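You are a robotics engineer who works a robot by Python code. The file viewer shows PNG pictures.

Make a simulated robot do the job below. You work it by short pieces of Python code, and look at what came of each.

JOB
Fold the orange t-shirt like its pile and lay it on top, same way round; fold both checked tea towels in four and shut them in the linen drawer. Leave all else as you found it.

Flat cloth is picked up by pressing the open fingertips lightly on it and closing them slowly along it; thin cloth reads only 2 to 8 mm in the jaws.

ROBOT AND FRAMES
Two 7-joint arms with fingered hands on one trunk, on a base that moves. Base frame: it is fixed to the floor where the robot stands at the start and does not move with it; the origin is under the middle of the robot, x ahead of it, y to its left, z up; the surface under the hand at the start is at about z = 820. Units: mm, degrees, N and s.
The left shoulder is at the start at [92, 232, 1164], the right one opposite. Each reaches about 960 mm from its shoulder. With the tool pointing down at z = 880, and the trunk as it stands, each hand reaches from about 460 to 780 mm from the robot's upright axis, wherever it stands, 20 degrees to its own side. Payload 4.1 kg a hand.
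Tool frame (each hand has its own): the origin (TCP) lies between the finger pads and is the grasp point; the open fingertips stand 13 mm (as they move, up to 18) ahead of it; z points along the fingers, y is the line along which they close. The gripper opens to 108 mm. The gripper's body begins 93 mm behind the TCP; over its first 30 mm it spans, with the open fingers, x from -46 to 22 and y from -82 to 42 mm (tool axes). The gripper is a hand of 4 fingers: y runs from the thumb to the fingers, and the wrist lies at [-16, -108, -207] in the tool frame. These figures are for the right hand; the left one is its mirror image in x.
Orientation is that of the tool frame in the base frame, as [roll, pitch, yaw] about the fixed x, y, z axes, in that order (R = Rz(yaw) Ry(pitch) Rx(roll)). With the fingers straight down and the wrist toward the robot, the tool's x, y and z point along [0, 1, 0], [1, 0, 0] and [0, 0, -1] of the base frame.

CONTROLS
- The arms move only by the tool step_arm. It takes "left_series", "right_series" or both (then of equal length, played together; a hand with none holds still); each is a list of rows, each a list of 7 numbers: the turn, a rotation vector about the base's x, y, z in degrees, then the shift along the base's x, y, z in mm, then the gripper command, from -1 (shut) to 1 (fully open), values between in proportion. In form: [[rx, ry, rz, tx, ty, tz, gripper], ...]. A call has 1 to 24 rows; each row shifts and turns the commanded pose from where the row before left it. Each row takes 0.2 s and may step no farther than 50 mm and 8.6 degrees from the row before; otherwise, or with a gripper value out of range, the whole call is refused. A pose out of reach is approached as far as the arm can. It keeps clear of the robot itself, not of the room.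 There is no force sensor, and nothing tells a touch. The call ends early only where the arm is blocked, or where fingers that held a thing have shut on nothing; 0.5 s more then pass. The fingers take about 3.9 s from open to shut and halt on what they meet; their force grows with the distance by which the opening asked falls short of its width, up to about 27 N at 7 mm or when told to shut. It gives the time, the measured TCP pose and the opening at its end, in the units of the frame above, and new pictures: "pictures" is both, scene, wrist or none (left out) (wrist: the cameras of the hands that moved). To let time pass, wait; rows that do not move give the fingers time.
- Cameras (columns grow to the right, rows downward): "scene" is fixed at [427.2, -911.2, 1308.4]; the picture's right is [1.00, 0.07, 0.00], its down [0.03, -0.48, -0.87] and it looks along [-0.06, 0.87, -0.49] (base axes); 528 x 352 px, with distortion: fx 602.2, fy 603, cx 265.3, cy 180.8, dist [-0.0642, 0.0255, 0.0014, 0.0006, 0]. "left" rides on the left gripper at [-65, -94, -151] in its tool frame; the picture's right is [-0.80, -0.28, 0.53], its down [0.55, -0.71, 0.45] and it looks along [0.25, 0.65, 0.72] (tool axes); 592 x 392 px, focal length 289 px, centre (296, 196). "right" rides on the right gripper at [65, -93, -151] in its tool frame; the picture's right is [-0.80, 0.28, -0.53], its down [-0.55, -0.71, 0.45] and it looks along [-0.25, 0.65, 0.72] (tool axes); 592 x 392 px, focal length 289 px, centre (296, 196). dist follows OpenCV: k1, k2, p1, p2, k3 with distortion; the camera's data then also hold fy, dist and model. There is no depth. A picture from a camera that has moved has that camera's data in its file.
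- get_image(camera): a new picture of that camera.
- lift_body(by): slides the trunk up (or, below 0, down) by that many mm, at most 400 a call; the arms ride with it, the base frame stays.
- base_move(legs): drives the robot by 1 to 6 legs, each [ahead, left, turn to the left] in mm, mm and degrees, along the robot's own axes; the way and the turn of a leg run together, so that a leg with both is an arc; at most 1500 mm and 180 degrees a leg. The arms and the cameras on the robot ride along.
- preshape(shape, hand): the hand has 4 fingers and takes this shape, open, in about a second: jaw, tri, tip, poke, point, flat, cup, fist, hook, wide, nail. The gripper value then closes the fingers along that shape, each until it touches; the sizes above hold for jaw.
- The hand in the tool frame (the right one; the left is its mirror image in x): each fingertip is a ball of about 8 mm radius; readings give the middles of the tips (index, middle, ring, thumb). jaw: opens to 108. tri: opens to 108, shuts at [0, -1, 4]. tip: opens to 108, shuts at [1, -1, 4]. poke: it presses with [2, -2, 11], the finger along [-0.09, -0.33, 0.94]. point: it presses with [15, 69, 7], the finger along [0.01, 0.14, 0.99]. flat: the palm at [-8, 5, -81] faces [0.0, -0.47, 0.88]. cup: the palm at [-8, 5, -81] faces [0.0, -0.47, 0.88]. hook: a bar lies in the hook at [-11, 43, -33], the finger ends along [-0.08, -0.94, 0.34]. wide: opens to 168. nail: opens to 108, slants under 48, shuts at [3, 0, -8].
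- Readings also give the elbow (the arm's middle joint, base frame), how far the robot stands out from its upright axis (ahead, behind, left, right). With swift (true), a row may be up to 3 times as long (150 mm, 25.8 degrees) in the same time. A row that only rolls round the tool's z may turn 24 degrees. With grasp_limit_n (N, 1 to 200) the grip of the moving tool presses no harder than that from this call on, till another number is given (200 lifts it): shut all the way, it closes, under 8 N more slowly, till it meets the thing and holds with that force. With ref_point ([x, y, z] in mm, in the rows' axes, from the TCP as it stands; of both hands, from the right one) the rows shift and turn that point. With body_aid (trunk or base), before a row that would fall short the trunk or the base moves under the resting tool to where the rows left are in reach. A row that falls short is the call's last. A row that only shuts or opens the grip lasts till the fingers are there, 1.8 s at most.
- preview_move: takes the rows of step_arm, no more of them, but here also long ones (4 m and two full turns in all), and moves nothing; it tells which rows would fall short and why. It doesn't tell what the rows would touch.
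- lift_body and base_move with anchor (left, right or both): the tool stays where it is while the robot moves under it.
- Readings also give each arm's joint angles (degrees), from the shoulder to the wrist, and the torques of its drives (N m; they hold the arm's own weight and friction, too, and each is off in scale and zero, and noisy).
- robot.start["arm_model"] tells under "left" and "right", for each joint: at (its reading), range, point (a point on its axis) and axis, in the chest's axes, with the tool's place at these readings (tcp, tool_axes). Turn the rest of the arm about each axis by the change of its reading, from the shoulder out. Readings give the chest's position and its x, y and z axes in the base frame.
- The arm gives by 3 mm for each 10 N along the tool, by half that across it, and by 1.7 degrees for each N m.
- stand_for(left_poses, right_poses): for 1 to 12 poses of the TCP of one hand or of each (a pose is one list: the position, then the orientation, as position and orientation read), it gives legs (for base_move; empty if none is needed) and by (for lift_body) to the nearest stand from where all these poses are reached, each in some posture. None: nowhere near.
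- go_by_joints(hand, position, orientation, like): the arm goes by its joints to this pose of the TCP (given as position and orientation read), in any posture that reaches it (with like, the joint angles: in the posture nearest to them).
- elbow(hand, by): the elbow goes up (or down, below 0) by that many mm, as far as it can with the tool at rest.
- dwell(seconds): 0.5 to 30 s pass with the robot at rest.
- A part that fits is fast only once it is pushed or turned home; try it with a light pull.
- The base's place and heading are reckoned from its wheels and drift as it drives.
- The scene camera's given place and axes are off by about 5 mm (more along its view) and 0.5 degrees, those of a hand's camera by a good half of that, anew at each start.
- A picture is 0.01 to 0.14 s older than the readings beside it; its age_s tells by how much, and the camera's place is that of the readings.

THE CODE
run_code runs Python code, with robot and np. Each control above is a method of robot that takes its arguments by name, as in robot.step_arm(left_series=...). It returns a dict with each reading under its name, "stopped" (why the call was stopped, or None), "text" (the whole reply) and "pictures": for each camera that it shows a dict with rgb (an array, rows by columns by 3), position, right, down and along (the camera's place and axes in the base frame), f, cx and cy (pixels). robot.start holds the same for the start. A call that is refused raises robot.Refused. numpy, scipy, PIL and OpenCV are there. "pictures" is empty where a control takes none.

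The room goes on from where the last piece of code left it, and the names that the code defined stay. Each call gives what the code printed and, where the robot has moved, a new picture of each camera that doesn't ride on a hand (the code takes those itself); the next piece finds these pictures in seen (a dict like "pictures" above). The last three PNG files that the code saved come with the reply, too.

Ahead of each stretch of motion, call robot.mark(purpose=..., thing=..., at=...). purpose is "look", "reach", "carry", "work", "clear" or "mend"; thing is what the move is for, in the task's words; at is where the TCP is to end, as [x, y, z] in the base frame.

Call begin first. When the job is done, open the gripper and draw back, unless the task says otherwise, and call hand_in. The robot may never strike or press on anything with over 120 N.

Request:
begin()

```text
The code runs in /workdir/runs/start0.
time_s: 0.0
left_position: [640.2, -106.5, 979.7]
left_orientation: [-179.9, -0.1, 90.0]
left_grip_width: 107.6
left_shape: jaw
left_fingertips: [[-9.4, 60.6, 4.0], [10.1, 62.0, 3.4], [28.5, 62.0, -0.1], [6.9, -60.7, 2.3]]
left_joint angles: [98.4, 25.4, -77.1, 82.0, -115.7, 80.3, -100.1]
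left_joint torques: [25.83, 9.25, 12.57, -1.03, 0.15, 0.13, -0.05]
left_elbow: [470.0, 237.0, 1232.0]
right_position: [468.7, -505.4, 1025.1]
right_orientation: [-179.9, -0.1, 89.9]
right_grip_width: 107.8
right_shape: jaw
right_fingertips: [[8.5, 60.8, 3.9], [-9.7, 62.9, 4.2], [-28.1, 62.4, 0.0], [-7.0, -61.2, 2.0]]
right_joint angles: [18.9, 133.7, -38.9, 133.3, 85.3, -20.8, 44.0]
right_joint torques: [9.54, 13.19, 4.98, -4.53, -0.86, 0.34, 0.15]
right_elbow: [51.0, -529.0, 1391.0]
trunk travel left (down, up): [-647.0, 293.0]
robot x, y, heading: [-1.8, -1.7, 0.3]
stands out: [720.0, 290.0, 320.0, 610.0]
chest position: [3.9, -2.4, 1139.9]
chest axes: [[1.0, 0.0001, -0.0034], [-0.0001, 1.0, 0.0021], [0.0034, -0.0021, 1.0]]
at 0 s; pictures: scene
```

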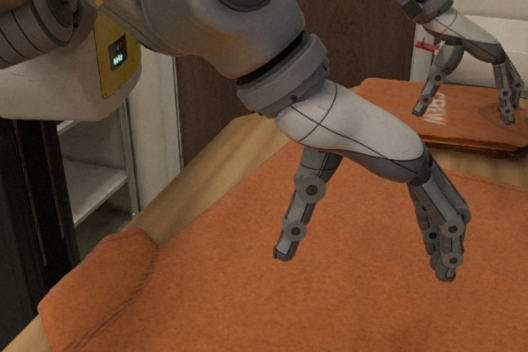

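```python
from PIL import Image
import json
print(robot.start.keys())
print({k:v for k,v in robot.start.items() if k not in ('pictures','text')})
def save(p,name,s=2):
    im=Image.fromarray(p['rgb']); im=im.resize((im.width*s,im.height*s),Image.LANCZOS); im.save(name)
P={}
for c in ['scene','left','right']:
    r=robot.get_image(camera=c)
    p=r['pictures'][c]; P[c]=p
    print(c,{k:v for k,v in p.items() if k!='rgb'})
    save(p,c+'.png')
```

```text
dict_keys(['stopped', 'text', 'time_s', 'left_position', 'left_orientation', 'left_grip_width', 'left_shape', 'left_fingertips', 'left_joint angles', 'left_joint torques', 'left_elbow', 'right_position', 'right_orientation', 'right_grip_width', 'right_shape', 'right_fingertips', 'right_joint angles', 'right_joint torques', 'right_elbow', 'trunk travel left (down, up)', 'robot x, y, heading', 'stands out', 'chest position', 'chest axes', 'pictures', 'arm_model'])
{'stopped': None, 'time_s': 0.0, 'left_position': [640.2, -106.5, 979.7], 'left_orientation': [-179.9, -0.1, 90.0], 'left_grip_width': 107.6, 'left_shape': 'jaw', 'left_fingertips': [[-9.4, 60.6, 4.0], [10.1, 62.0, 3.4], [28.5, 62.0, -0.1], [6.9, -60.7, 2.3]], 'left_joint angles': [98.4, 25.4, -77.1, 82.0, -115.7, 80.3, -100.1], 'left_joint torques': [25.83, 9.25, 12.57, -1.03, 0.15, 0.13, -0.05], 'left_elbow': [470.0, 237.0, 1232.0], 'right_position': [468.7, -505.4, 1025.1], 'right_orientation': [-179.9, -0.1, 89.9], 'right_grip_width': 107.8, 'right_shape': 'jaw', 'right_fingertips': [[8.5, 60.8, 3.9], [-9.7, 62.9, 4.2], [-28.1, 62.4, 0.0], [-7.0, -61.2, 2.0]], 'right_joint angles': [18.9, 133.7, -38.9, 133.3, 85.3, -20.8, 44.0], 'right_joint torques': [9.54, 13.19, 4.98, -4.53, -0.86, 0.34, 0.15], 'right_elbow': [51.0, -529.0, 1391.0], 'trunk travel left (down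, up)': [-647.0, 293.0], 'robot x, y, heading': [-1.8, -1.7, 0.3], 'stands out': [720.0, 290.0, 320.0, 610.0], 'chest position': [3.9, -2.4, 1139.9], 'chest axes': [[1.0, 0.0001, -0.0034], [-0.0001, 1.0, 0.0021], [0.0034, -0.0021, 1.0]], 'arm_model': {'left': {'at': [98.43, 25.41, -77.12, 81.99, -115.7, 80.25, -100.13], 'range': [[-66.0, 170.0], [-23.0, 147.0], [-147.0, 147.0], [2.0, 144.0], [-164.0, 164.0], [-115.0, 115.0], [-172.0, 172.0]], 'point': [[66.1, 168.1, 0.2], [87.5, 234.3, 23.9], [199.9, 245.1, 45.1], [465.5, 239.0, 92.7], [521.0, 143.8, 95.9], [524.0, -85.6, 51.1], [557.3, -85.7, 7.4]], 'axis': [[0.001, -0.956, -0.2935], [-0.1498, -0.2903, 0.9451], [-0.9784, -0.0941, -0.184], [0.1778, 0.0708, -0.9815], [-0.2407, 0.9703, 0.0264], [0.7827, 0.178, 0.5964], [-0.6064, 0.0024, 0.7952]], 'slides': [False, False, False, False, False, False, False], 'tcp': [633.4, -102.4, -155.1], 'tool_axes': [[-0.0002, 1.0, -0.0032], [1.0, 0.0003, 0.0058], [0.0058, -0.0032, -1.0]]}, 'right': {'at': [18.93, 133.75, -38.87, 133.33, 85.26, -20.78, 44.0], 'range': [[-66.0, 170.0], [-23.0, 147.0], [-147.0, 147.0], [2.0, 144.0], [-164.0, 164.0], [-115.0, 115.0], [-172.0, 172.0]], 'point': [[66.1, -163.3, 0.9], [73.1, -236.5, 2.2], [56.2, -320.1, 79.1], [45.7, -526.4, 252.8], [143.5, -524.8, 202.0], [352.3, -516.8, 97.2], [385.6, -517.0, 53.4]], 'axis': [[-0.001, -0.9547, 0.2975], [-0.9448, -0.0965, -0.313], [-0.1473, -0.7282, 0.6694], [0.3653, 0.5889, 0.721], [0.7698, 0.2445, -0.5897], [0.5519, -0.7191, 0.4223], [0.6059, -0.0023, -0.7956]], 'slides': [False, False, False, False, False, False, False], 'tcp': [461.6, -501.2, -109.3], 'tool_axes': [[0.0011, 1.0, -0.002], [1.0, -0.0011, 0.0051], [0.0051, -0.002, -1.0]]}}}
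scene {'position': array([ 427.2, -911.2, 1308.4]), 'right': array([0.9975, 0.0711, 0.    ]), 'down': array([ 0.0346, -0.485 , -0.8738]), 'along': array([-0.0621,  0.8716, -0.4862]), 'f': 602.2, 'cx': 265.3, 'cy': 180.8, 'fy': 603.0, 'dist': array([-0.0642,  0.0255,  0.0014,  0.0006,  0.    ]), 'model': 'radial', 'age_s': 0.044}
left {'position': array([ 547.1, -172. , 1130.8]), 'right': array([-0.2838, -0.7967, -0.5337]), 'down': array([-0.7054,  0.5504, -0.4466]), 'along': array([ 0.6495,  0.2498, -0.7181]), 'f': 288.7, 'cx': 296.0, 'cy': 196.0, 'age_s': 0.048}
right {'position': array([ 375.7, -440.2, 1175.9]), 'right': array([ 0.2818, -0.8   ,  0.5299]), 'down': array([-0.7073, -0.5463, -0.4487]), 'along': array([ 0.6484, -0.2483, -0.7198]), 'f': 288.7, 'cx': 296.0, 'cy': 196.0, 'age_s': 0.051}
at 0 s; pictures: scene.png, left.png, right.png
```

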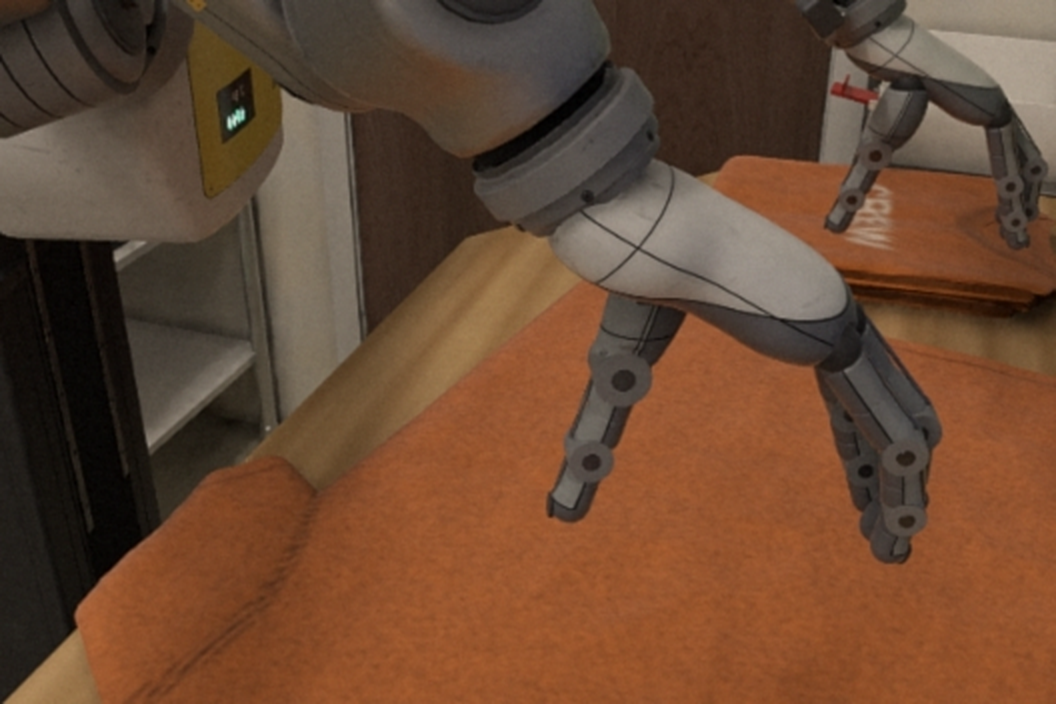

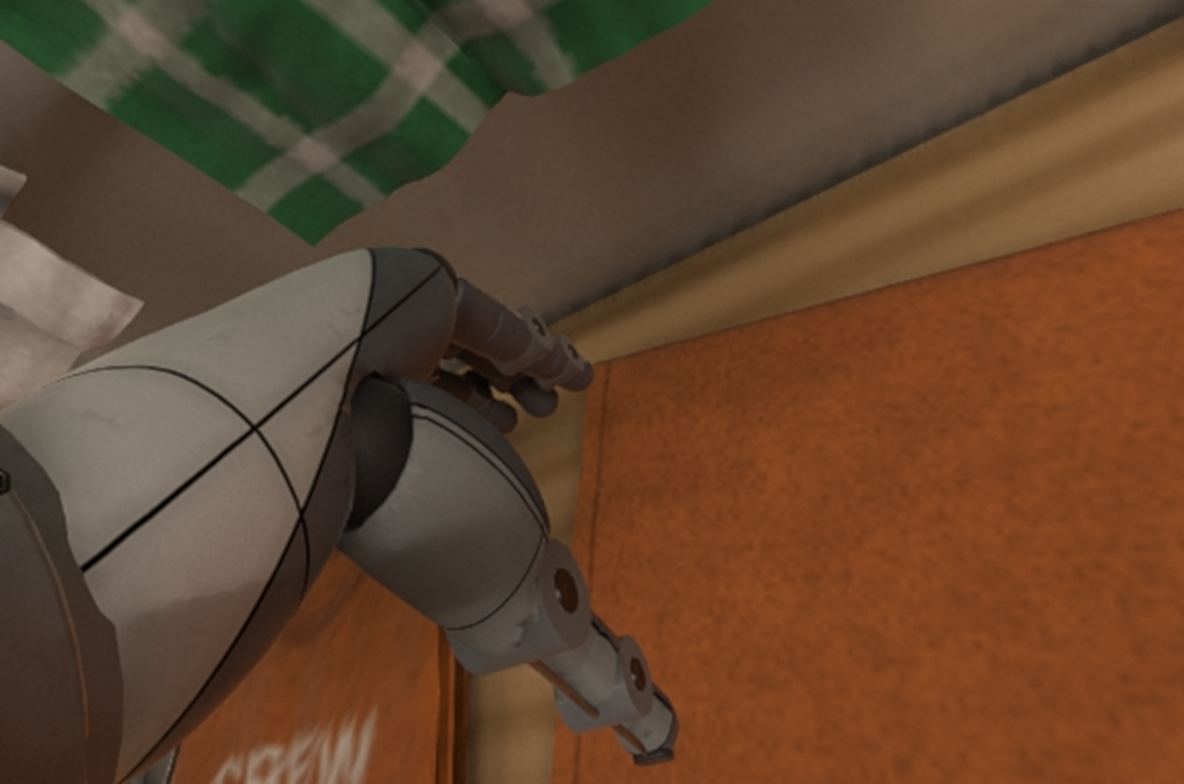

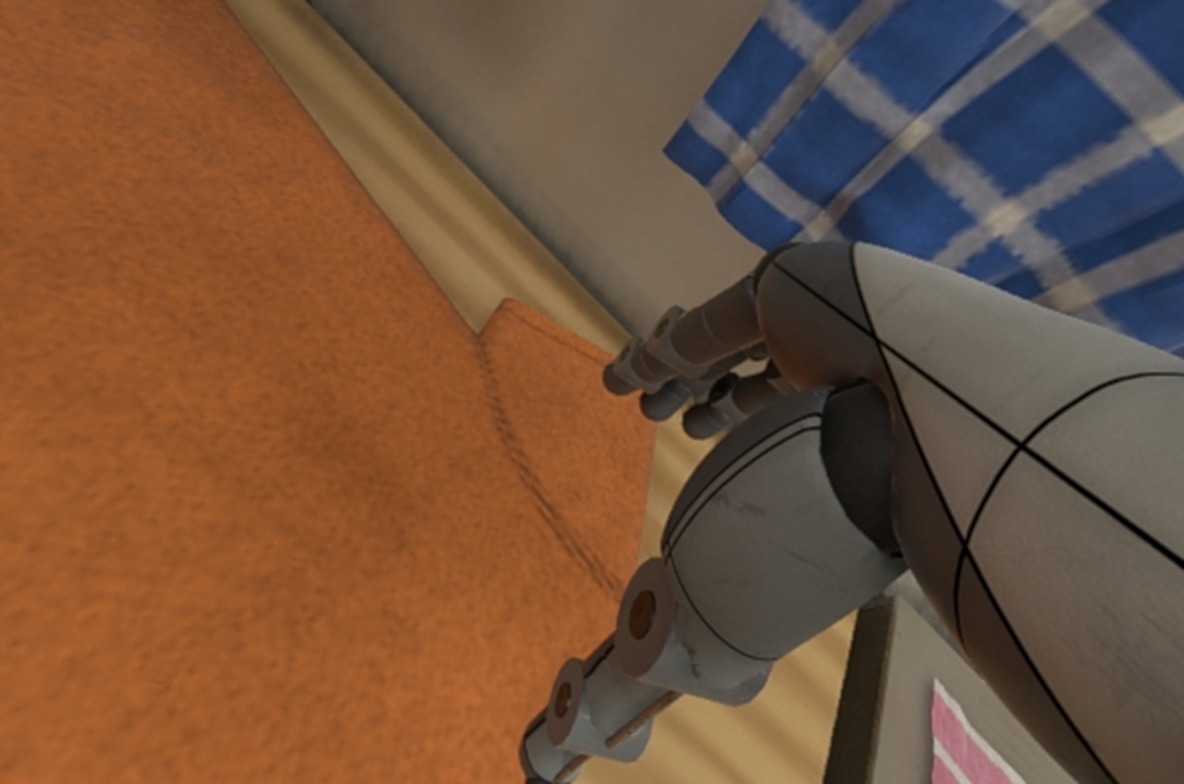

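```python
import cv2
from scipy.spatial.transform import Rotation as Rot
def proj(p,X):
    X=np.asarray(X,float); d=X-p['position']
    x=d@p['right']; y=d@p['down']; z=d@p['along']
    zz=np.where(z>1,z,np.nan)
    a=x/zz;b=y/zz
    if 'dist' in p:
        k1,k2,p1,p2,k3=p['dist']; r2=a*a+b*b
        f=1+k1*r2+k2*r2*r2+k3*r2**3
        a,b=a*f+2*p1*a*b+p2*(r2+2*a*a), b*f+p1*(r2+2*b*b)+2*p2*a*b
    return np.stack([p['cx']+p['f']*a,p['cy']+p.get('fy',p['f'])*b],-1)
def ray(p,u,v):
    if 'dist' in p:
        K=np.array([[p['f'],0,p['cx']],[0,p.get('fy',p['f']),p['cy']],[0,0,1]])
        a,b=cv2.undistortPoints(np.array([[[u,v]]],float),K,np.array(p['dist']))[0,0]
    else:
        a=(u-p['cx'])/p['f'];b=(v-p['cy'])/p['f']
    d=a*p['right']+b*p['down']+p['along']; return d/np.linalg.norm(d)
def hit(p,u,v,z=820,ax=2):
    d=ray(p,u,v); t=(z-p['position'][ax])/d[ax]; return p['position']+t*d
def tri(obs):
    A=np.zeros((3,3));b=np.zeros(3)
    for p,u,v in obs:
        d=ray(p,u,v);M=np.eye(3)-np.outer(d,d);A+=M;b+=M@p['position']
    X=np.linalg.solve(A,b)
    return X,[np.round(proj(p,X)-[u,v],1) for p,u,v in obs]
def ortho(p,x0=100,x1=1100,y0=-1100,y1=500,z=820,s=1.5,grid=True):
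    # picture: up=+x, left=+y
    xs=np.arange(x1,x0,-s); ys=np.arange(y1,y0,-s)
    X,Y=np.meshgrid(xs,ys,indexing='ij')
    uv=proj(p,np.stack([X,Y,np.full_like(X,z)],-1))
    uv=np.nan_to_num(uv,nan=-99).astype(np.float32)
    im=cv2.remap(p['rgb'],uv[...,0],uv[...,1],cv2.INTER_CUBIC)
    im=np.ascontiguousarray(im)
    if grid: addgrid(im,x0,x1,y0,y1,s)
    return im
def addgrid(im,x0,x1,y0,y1,s,st=100):
    ov=im.copy()
    for x in range(int(np.ceil(x0/st))*st,int(x1)+1,st):
        r=int(round((x1-x)/s)); cv2.line(ov,(0,r),(im.shape[1],r),(0,255,255),1); 
    for y in range(int(np.ceil(y0/st))*st,int(y1)+1,st):
        c=int(round((y1-y)/s)); cv2.line(ov,(c,0),(c,im.shape[0]),(0,255,255),1)
    im[:]=(0.3*ov+0.7*im).astype(np.uint8)
    for x in range(int(np.ceil(x0/st))*st,int(x1)+1,st):
        r=int(round((x1-x)/s)); cv2.putText(im,str(x),(2,r-2),0,0.4,(255,255,0),1)
    for y in range(int(np.ceil(y0/st))*st,int(y1)+1,st):
        c=int(round((y1-y)/s)); cv2.putText(im,str(y),(c+2,12),0,0.4,(255,255,0),1)
for c in P: Image.fromarray(ortho(P[c])).save('o_'+c+'.png')
```

```text
at 0 s; pictures: o_scene.png, o_left.png, o_right.png
```

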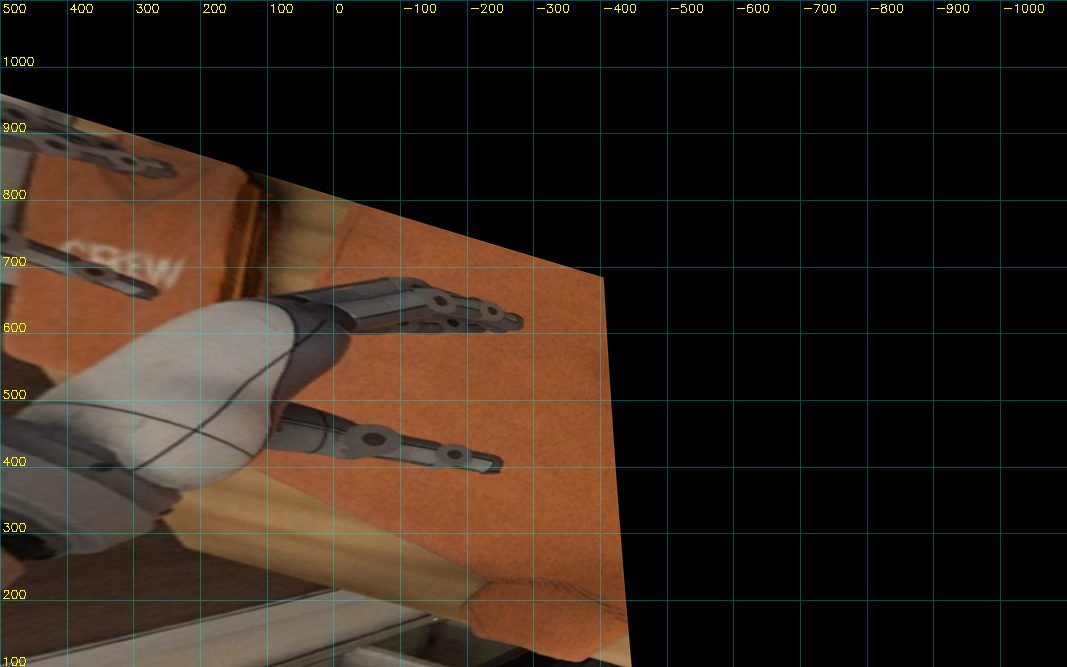

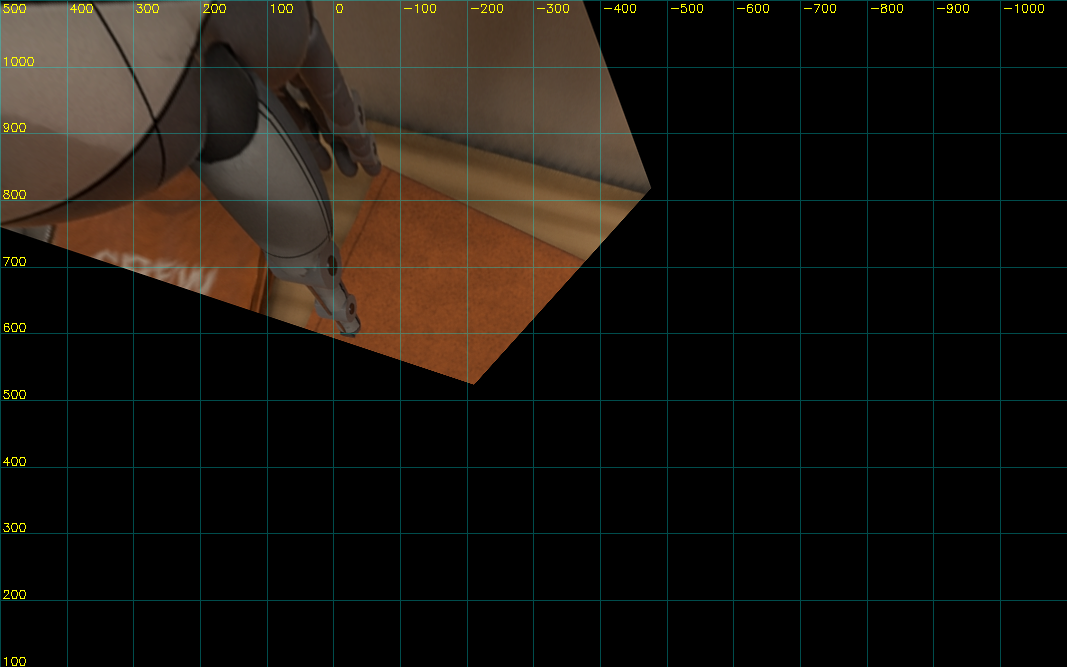

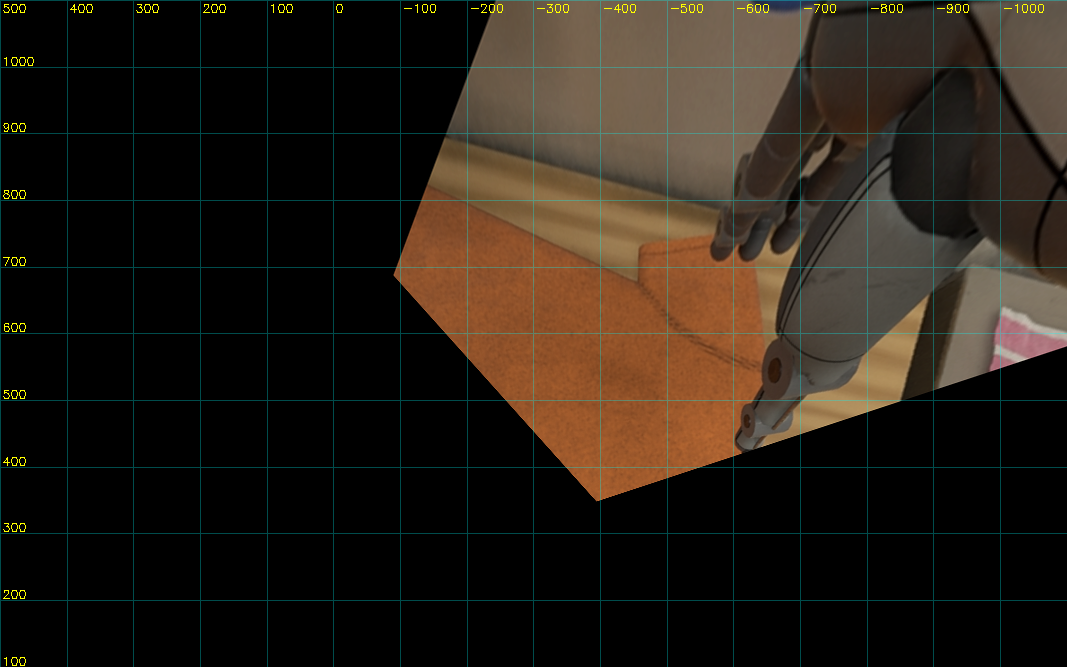

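```python
S=dict(robot.start)
def Rof(o): return Rot.from_euler('xyz',o,degrees=True)
def eul(R): return R.as_euler('xyz',degrees=True)
DOWN=Rof([180,0,90])
def Rz(a): return Rot.from_euler('z',a,degrees=True)
def Ry(a): return Rot.from_euler('y',a,degrees=True)
def Rx(a): return Rot.from_euler('x',a,degrees=True)
def ori(yaw=0,pitch=0,roll=0):
    # yaw: direction of tool y (thumb->fingers); pitch>0: fingers lean forward; roll about the forward axis
    return Rz(yaw)*Rx(roll)*Ry(-pitch)*DOWN
AM=robot.start['arm_model']
def fk(hand,q,full=False):
    m=AM[hand]; R=np.eye(3); t=np.zeros(3); pts=[];axs=[]
    for i in range(7):
        a=np.array(m['axis'][i]);a=a/np.linalg.norm(a);p=np.array(m['point'][i])
        pts.append(R@p+t);axs.append(R@a)
        Ri=Rot.from_rotvec(a*np.radians(q[i]-m['at'][i])).as_matrix()
        t=R@(p-Ri@p)+t; R=R@Ri
    T=R@np.array(m['tcp'])+t; A=R@np.array(m['tool_axes']).T
    return (T,A,np.array(pts),np.array(axs)) if full else (T,A)
CMD={h:[np.array(S[h+'_position']),Rof(S[h+'_orientation']),1.0] for h in('left','right')}
def upd(r):
    for k,v in r.items():
        if k not in('pictures','text'): S[k]=v
    for c,p in (r.get('pictures') or {}).items(): P[c]=p
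    return r
def show(r=None):
    print('t',S['time_s'],'stopped:',S['stopped'],'base',S['robot x, y, heading'],'chest z',S['chest position'][2])
    for h in('left','right'):
        print(' ',h,S[h+'_position'],S[h+'_orientation'],'w',S[h+'_grip_width'],'q',S[h+'_joint angles'],'elb',S[h+'_elbow'])
def resync(hs=('left','right')):
    for h in hs:
        CMD[h][0]=np.array(S[h+'_position']);CMD[h][1]=Rof(S[h+'_orientation'])
def seg_rows(p0,R0,g0,p1,R1,g1,n):
    rv=(R1*R0.inv()).as_rotvec(degrees=True)/n; d=(np.array(p1,float)-p0)/n
    return [list(map(float,[*rv,*d,g1])) for i in range(n)]
def nrows(p0,R0,p1,R1,v=45,w=8):
    return max(1,int(np.ceil(max(np.linalg.norm(np.array(p1)-p0)/v,np.degrees((R1*R0.inv()).magnitude())/w)-1e-6)))
def plan(L=None,R=None,v=45,w=8,nmin=1):
    # L,R: lists of waypoints (pos,Rot,grip); None keeps
    W={'left':L,'right':R}; hs=[h for h in W if W[h]]
    cur={h:list(CMD[h]) for h in hs}; rows={h:[] for h in hs}
    for i in range(len(W[hs[0]])):
        tg={h:[cur[h][j] if W[h][i][j] is None else W[h][i][j] for j in range(3)] for h in hs}
        for h in hs: tg[h][0]=np.array(tg[h][0],float)
        vv=v[i] if isinstance(v,(list,tuple)) else v
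        nm=nmin[i] if isinstance(nmin,(list,tuple)) else nmin
        n=max([nm]+[nrows(cur[h][0],cur[h][1],tg[h][0],tg[h][1],vv,w) for h in hs])
        for h in hs:
            rows[h]+=seg_rows(*cur[h],*tg[h],n); cur[h]=tg[h]
    return rows,cur
def pv(L=None,R=None,**k):
    rows,cur=plan(L,R,v=1e5,w=170)
    r=robot.preview_move(**{h+'_series':rows[h] for h in rows}); print(r['text']); return r
def go(L=None,R=None,v=45,w=8,nmin=1,pics='wrist',quiet=False,**kw):
    rows,cur=plan(L,R,v,w,nmin); n=len(next(iter(rows.values())))
    nch=int(np.ceil(n/24)); sz=int(np.ceil(n/nch))
    for i in range(0,n,sz):
        r=upd(robot.step_arm(**{h+'_series':rows[h][i:i+sz] for h in rows},pictures=pics if i+sz>=n else 'none',**kw))
        if r['stopped']:
            print('STOPPED',r['text']); resync(list(rows)); 
            for h in rows: CMD[h][2]=rows[h][min(i+sz,n)-1][6]
            return r
    for h in cur: CMD[h]=cur[h]
    if not quiet: show()
    return r
LOG=[]
def snap(*cs,s=2):
    for c in cs:
        p=robot.get_image(camera=c)['pictures'][c]; P[c]=p; LOG.append((c,p)); save(p,c+'.png',s); print('LOG',len(LOG)-1,c)
for c in P: LOG.append((c,P[c]))
for h in('left','right'):
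    T,A,pts,axs=fk(h,S[h+'_joint angles'],True); print(T+S['chest position'],pts)
pv(L=[([500,60,1180],ori(-15,25),1)],R=[([380,-480,1220],ori(-35,25),1)])
```

```text
[ 637.10535525 -104.73767097  984.57683022] [[ 6.61000000e+01  1.68100000e+02  2.00000000e-01]
 [ 8.75016869e+01  2.34303301e+02  2.38892533e+01]
 [ 1.99913478e+02  2.45101490e+02  4.50275702e+01]
 [ 4.65537656e+02  2.38996474e+02  9.24918139e+01]
 [ 5.21015862e+02  1.43783694e+02  9.56894982e+01]
 [ 5.23935499e+02 -8.56297943e+01  5.09533043e+01]
 [ 5.57205536e+02 -8.57032841e+01  7.23043555e+00]]
[ 465.34768278 -503.83658486 1030.03381644] [[  66.1        -163.3           0.9       ]
 [  73.08924625 -236.50109026    2.19646513]
 [  56.24394128 -320.16649474   79.0373123 ]
 [  45.8634347  -526.62067921  252.56121497]
 [ 143.63099203 -525.04427486  201.69806835]
 [ 352.35228947 -517.12684634   96.73514957]
 [ 385.60477203 -517.31952446   52.89903114]]
right hand would fall short: row 1 (row 1: joint 2, 4 at its end (1 is at the shoulder); short by 125.0 mm and 24.0 degrees; another posture of the arm reaches the last pose; with body_aid the robot looks for a place from which the rows are in reach)
left fingertips at the last pose, as now bent (base frame): [[552.0, 38.0, 1203.0], [557.0, 56.0, 1204.0], [560.0, 74.0, 1207.0], [448.0, 82.0, 1153.0]]
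right fingertips at the last pose, as now bent (base frame): [[431.0, -504.0, 1243.0], [420.0, -520.0, 1244.0], [409.0, -534.0, 1247.0], [330.0, -453.0, 1193.0]]
at 0 s; pictures: scene
```

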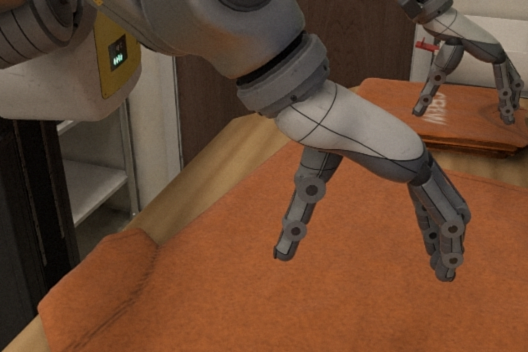

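```python
def base_to(x,y,h,**kw):
    bx,by,bh=S['robot x, y, heading']; dh=h-bh
    d=Rz(-(bh+dh/2)).apply([x-bx,y-by,0])[:2]
    th=np.radians(dh)/2; k=np.sinc(th/np.pi)
    leg=[float(d[0]/k),float(d[1]/k),float(dh)]
    r=upd(robot.base_move(legs=[leg],**kw)); resync(); print('leg',np.round(leg,1)); show(); return r
robot.mark(purpose='reach',thing='orange t-shirt',at=[300,100,1000])
r=base_to(-254,118,-25)
print(r['text'][:300])
snap('left','right')
```

```text
leg [-274.2   63.5  -25.3]
t 2.3 stopped: None base [-250.7, 118.1, -25.4] chest z 1140.0
  left [281.2, -250.4, 980.9] [180.0, -0.1, 64.7] w 107.6 q [98.5, 25.4, -77.1, 82.0, -115.7, 80.3, -100.1] elb [275.0, 132.0, 1232.0]
  right [-44.8, -537.5, 1025.9] [-179.9, -0.2, 64.6] w 107.8 q [19.0, 133.8, -38.9, 133.3, 85.6, -20.8, 43.8] elb [-432.0, -381.0, 1392.0]
time_s: 2.3
left_position: [281.2, -250.4, 980.9]
left_orientation: [180.0, -0.1, 64.7]
left_grip_width: 107.6
left_shape: jaw
left_fingertips: [[-9.4, 60.6, 4.0], [10.1, 62.0, 3.4], [28.5, 62.0, -0.1], [6.9, -60.7, 2.3]]
left_joint angles: [98.5, 25.4, -77.1, 82.0, -115.7, 80.3, -100.1]
left_joint 
LOG 3 left
LOG 4 right
at 2 s; pictures: scene, left.png, right.png
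```

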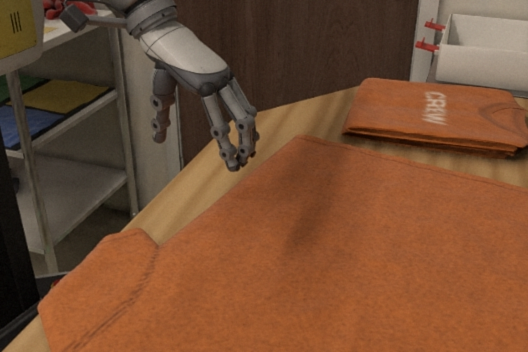

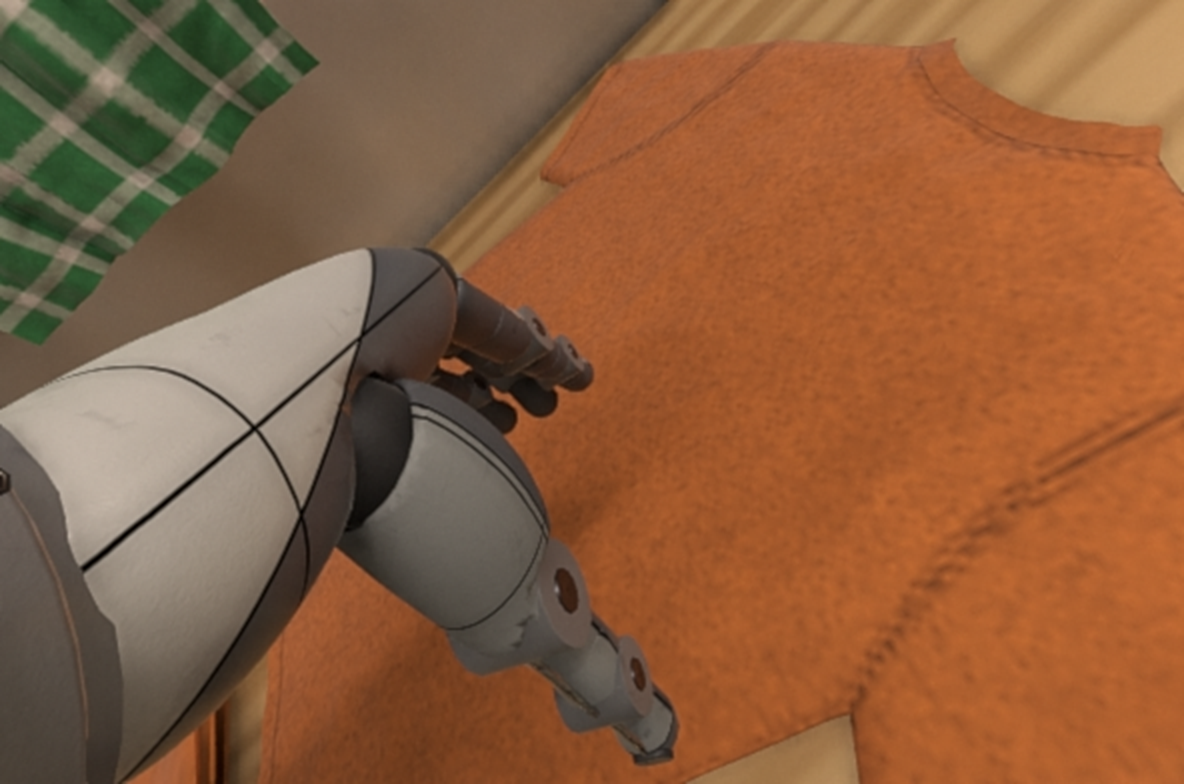

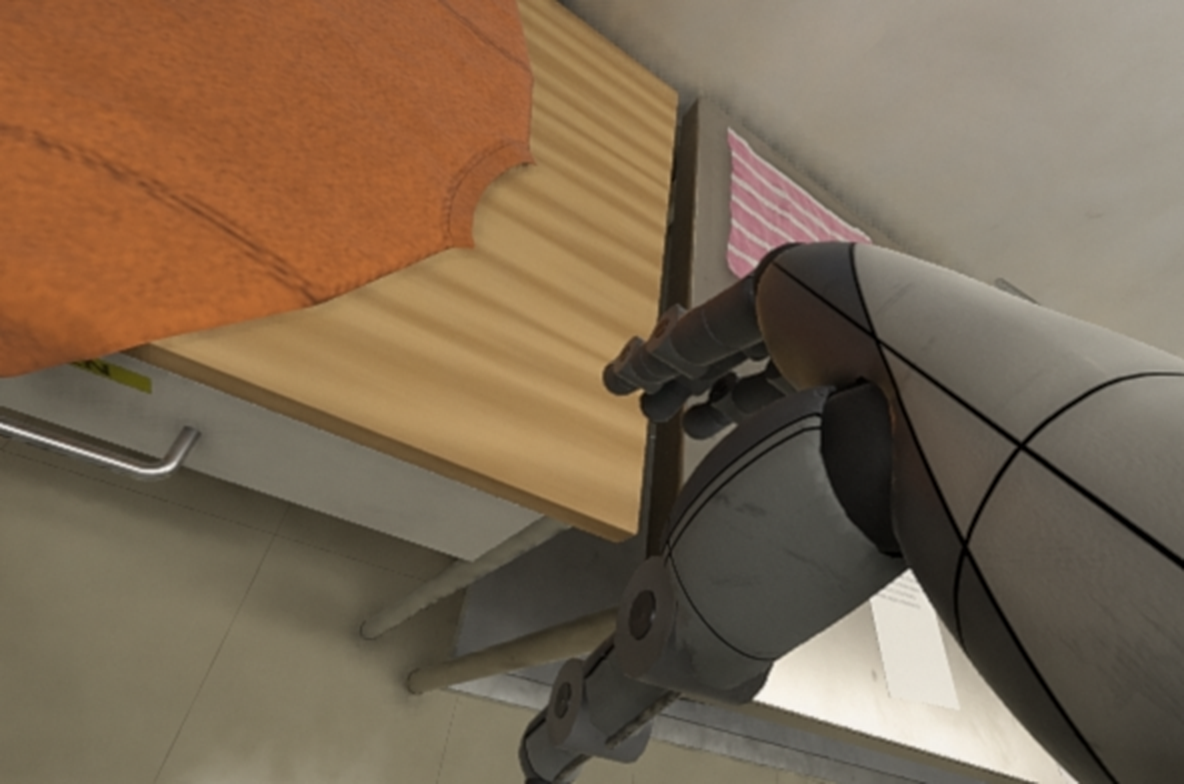

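```python
def F2B(a,yaw):
    a=np.asarray(a,float); return Rz(yaw).apply(a.reshape(-1,3)).reshape(a.shape)
def B2F(a,yaw): return F2B(a,-yaw)
def ortho(p,x0=100,x1=1000,y0=-700,y1=700,z=820,s=1.25,yaw=0,grid=True):
    xs=np.arange(x1,x0,-s); ys=np.arange(y1,y0,-s)
    X,Y=np.meshgrid(xs,ys,indexing='ij')
    uv=proj(p,F2B(np.stack([X,Y,np.full_like(X,z)],-1),yaw))
    uv=np.nan_to_num(uv,nan=-99).astype(np.float32)
    im=np.ascontiguousarray(cv2.remap(p['rgb'],uv[...,0],uv[...,1],cv2.INTER_CUBIC))
    if grid: addgrid(im,x0,x1,y0,y1,s)
    return im
snap('scene')
for c in P: Image.fromarray(ortho(P[c],yaw=-25)).save('o_'+c+'.png')
```

```text
LOG 5 scene
at 2 s; pictures: o_scene.png, o_left.png, o_right.png
```

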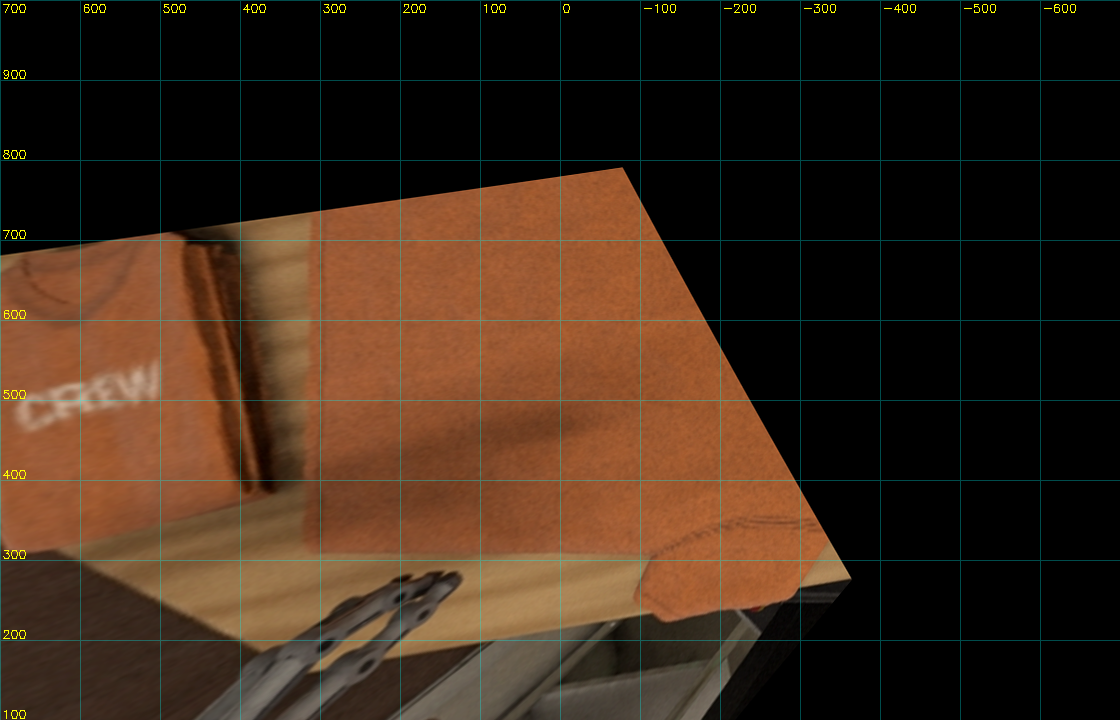

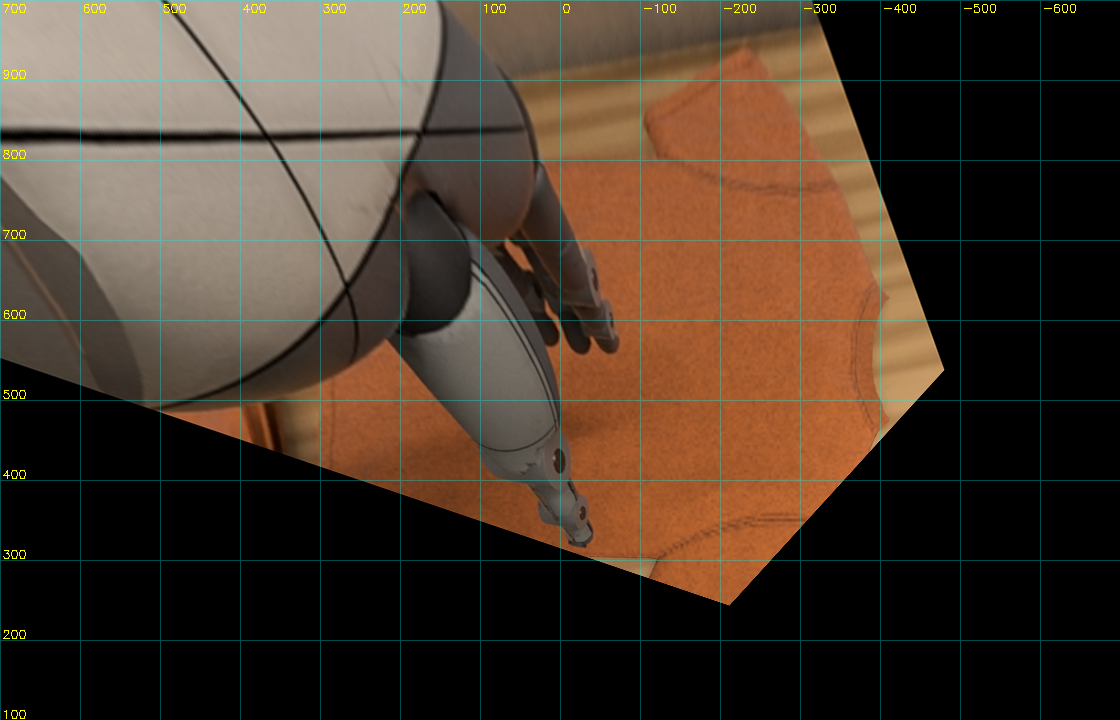

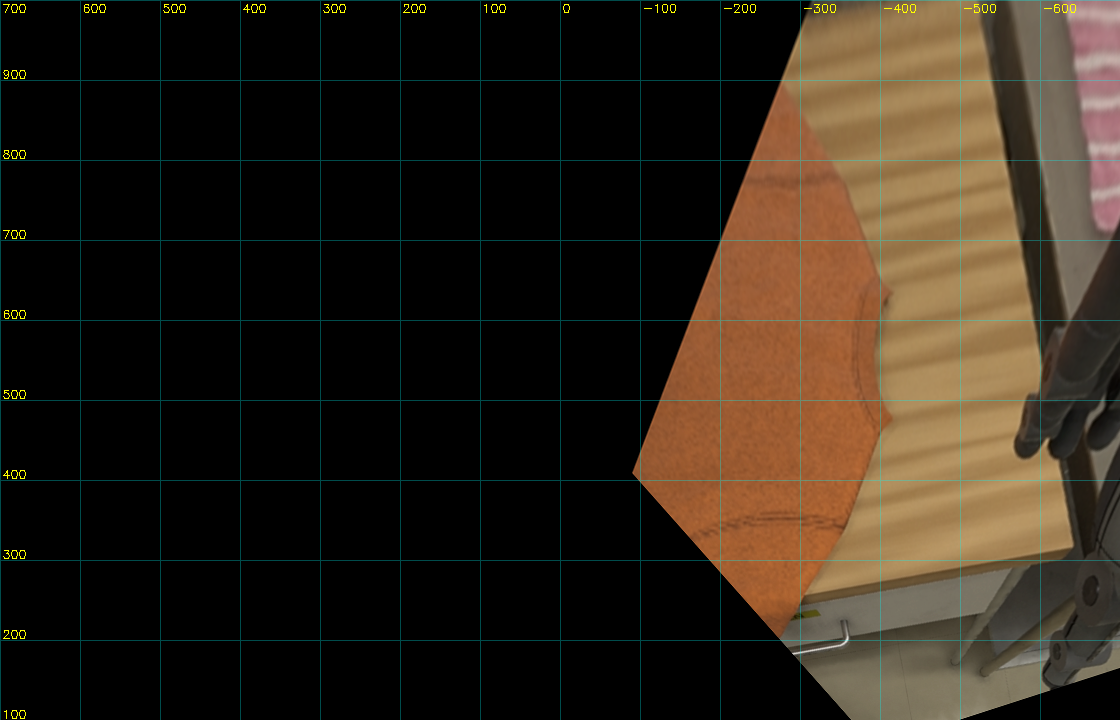

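```python
def crop(p,u0,v0,u1,v1,name,s=5):
    im=Image.fromarray(p['rgb'][v0:v1,u0:u1]); im.resize((im.width*s,im.height*s),Image.BICUBIC).save(name)
def avg(c,n=6):
    ps=[robot.get_image(camera=c)['pictures'][c] for i in range(n)]
    p=dict(ps[0]); p['rgb']=np.mean([q['rgb'] for q in ps],0).round().astype(np.uint8); return p
ps=avg('scene')
crop(ps,320,50,528,190,'c.png',6)
SY=-25
def sp(n,b,z): return F2B([n,b,z],SY)
def so(yaw=0,pitch=0,roll=0): return ori(SY+yaw,pitch,roll)
pv(L=[(sp(330,330,1130),so(40,10),1)],R=[(sp(300,-330,1080),so(0,10),1)])
```

```text
every row is in reach
left fingertips at the last pose, as now bent (base frame): [[500.0, 167.0, 1137.0], [496.0, 186.0, 1137.0], [491.0, 203.0, 1141.0], [379.0, 152.0, 1118.0]]
right fingertips at the last pose, as now bent (base frame): [[192.0, -443.0, 1087.0], [184.0, -460.0, 1087.0], [176.0, -476.0, 1091.0], [76.0, -406.0, 1068.0]]
at 2 s; pictures: scene, c.png
```

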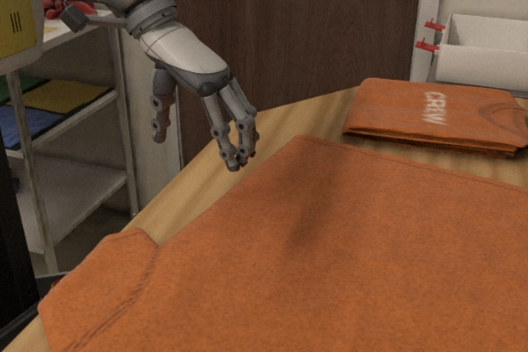

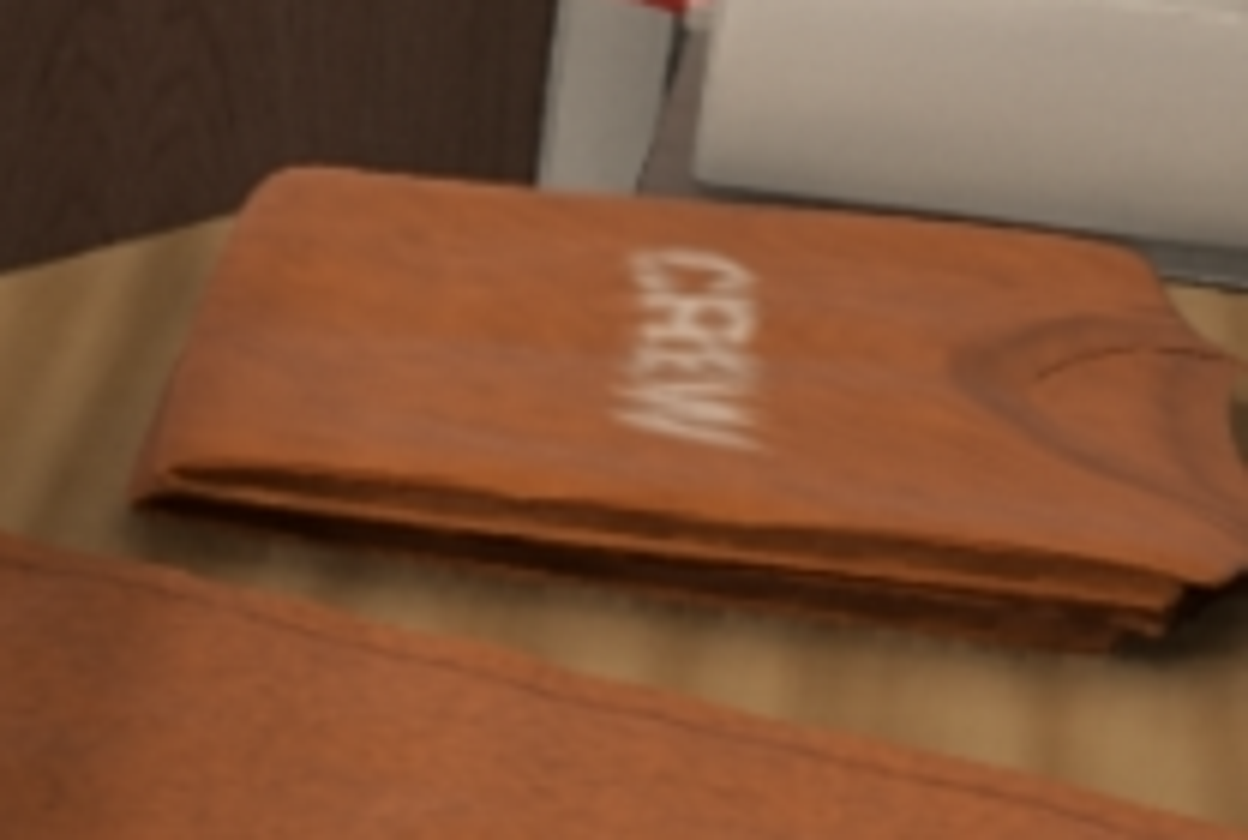

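```python
robot.mark(purpose='reach',thing='orange t-shirt',at=list(sp(330,290,835)))
r=go(L=[(sp(330,330,1130),so(40,10),1)],R=[(sp(270,-330,1080),so(0,0),1)],pics='none')
snap('left','right')
```

```text
t 5.8 stopped: None base [-250.7, 118.1, -25.4] chest z 1140.7
  left [438.3, 161.0, 1131.2] [170.2, 0.0, 104.9] w 107.6 q [102.4, 79.3, -77.0, 108.5, -112.4, 96.7, -93.5] elb [238.0, 470.0, 1311.0]
  right [104.4, -412.9, 1080.4] [-179.9, 0.0, 65.0] w 107.8 q [-20.5, 134.5, 22.6, 131.4, 81.9, -39.5, 70.4] elb [-329.0, -408.0, 1398.1]
LOG 6 left
LOG 7 right
at 6 s; pictures: scene, left.png, right.png
```

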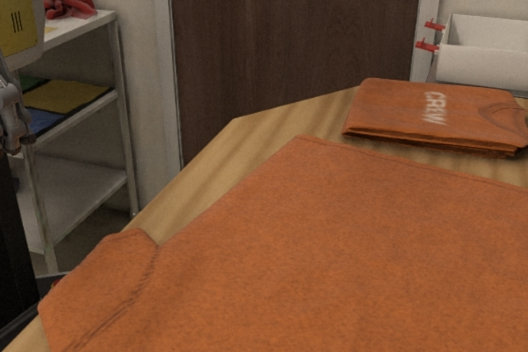

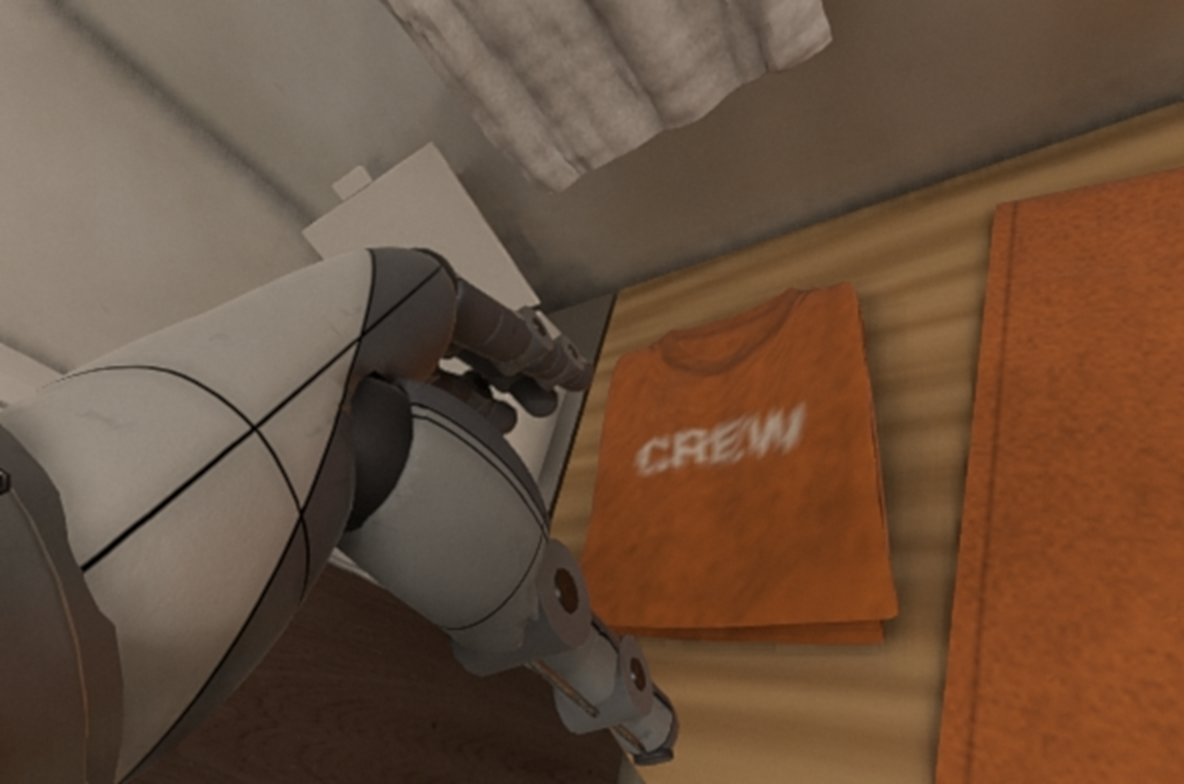

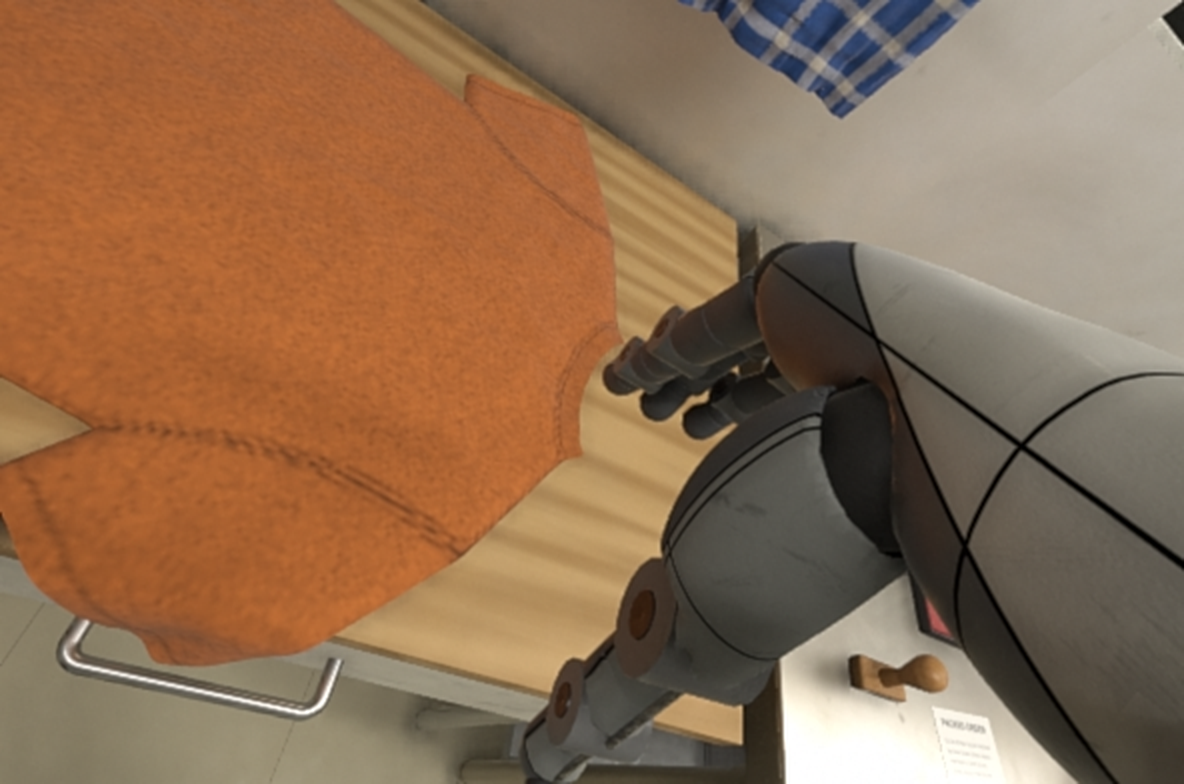

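```python
L6=LOG[6][1];R7=LOG[7][1];R4=LOG[4][1];L3=LOG[3][1];L1=LOG[1][1];R2=LOG[2][1];SC=ps
def T(name,*obs,yaw=SY):
    X,e=tri([(p,(u+.5)/k-.5,(v+.5)/k-.5) for p,u,v,k in obs]); print(name,np.round(X,1),'frame',np.round(B2F(X,yaw),1),e); return X
T('armpit near',(R7,92,428,2),(L3,853,712,2),(SC,159,246,1))
T('armpit far',(R7,465,102,2),(L3,565,186,2),(R2,479,335,2))
T('collar near',(R7,581,455,2),(R4,473,246,2),(L3,1160,127,2))
T('collar far',(R4,534,162,2),(L3,955,39,2))
T('table corner far right',(R7,738,222,2),(R4,678,94,2))
T('table corner near right',(R7,741,733,2),(R4,637,534,2))
T('hem far',(L6,997,204,2),(L1,592,365,2))
T('pile near right top',(L6,898,616,2),(SC,320+150/6,50+480/6,1))
T('pile far right top',(L6,852,284,2),(SC,320+1220/6,50+580/6,1))
T('pile neck',(L6,700,375,2),(SC,320+950/6,50+375/6,1))
T('pile far left top',(L6,622,355,2),(SC,320+1135/6,50+245/6,1))
Image.fromarray(ortho(L6,200,900,200,900,z=850,s=0.8,yaw=-15)).save('a.png')
Image.fromarray(ortho(R7,100,1000,-600,300,z=822,s=1,yaw=SY)).save('b.png')
Image.fromarray(ortho(SC,200,900,200,900,z=850,s=0.8,yaw=-15)).save('c.png')
```

```text
armpit near [ 223.7 -236.5  817.4] frame [ 302.8 -119.8  817.4] [array([-0.9, -4.1]), array([-2.9,  0.2]), array([-4.5,  2.7])]
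armpit far [ 684.5 -456.7  815.1] frame [ 813.4 -124.6  815.1] [array([-1.,  0.]), array([ 0.8, -1. ]), array([ 0.2, -0.8])]
collar near [ 256.8 -578.2  818.4] frame [ 477.1 -415.5  818.4] [array([-1.4, -1.5]), array([-0. ,  1.3]), array([ 2.8, -2.7])]
collar far [ 397.8 -640.4  820.1] frame [ 631.2 -412.2  820.1] [array([-1. ,  0.8]), array([-0.4, -2. ])]
table corner far right [ 682.8 -889.9  829. ] frame [ 994.9 -518.   829. ] [array([-0.5,  0.3]), array([ 0.4, -0.3])]
table corner near right [  20.9 -726.7  809. ] frame [ 326.  -649.8  809. ] [array([-0.9,  0.6]), array([ 1. , -0.6])]
hem far [848.  -73.2 822.8] frame [799.5 292.  822.8] [array([-0.3, -0.4]), array([0.4, 0.5])]
pile near right top [497.7 123.5 843.5] frame [398.9 322.3 843.5] [array([-2. , -4.1]), array([-2.7,  0.9])]
pile far right top [810.4  66.8 845.7] frame [706.2 403.1 845.7] [array([-1.5, -2.5]), array([-2.5,  2.2])]
pile neck [775.  235.8 842. ] frame [602.8 541.3 842. ] [array([-0.4, -0.7]), array([-0.6,  0.5])]
pile far left top [858.3 330.6 851.6] frame [638.2 662.4 851.6] [array([-1.4, -2.3]), array([-2.2,  2.3])]
at 6 s; pictures: a.png, b.png, c.png
```

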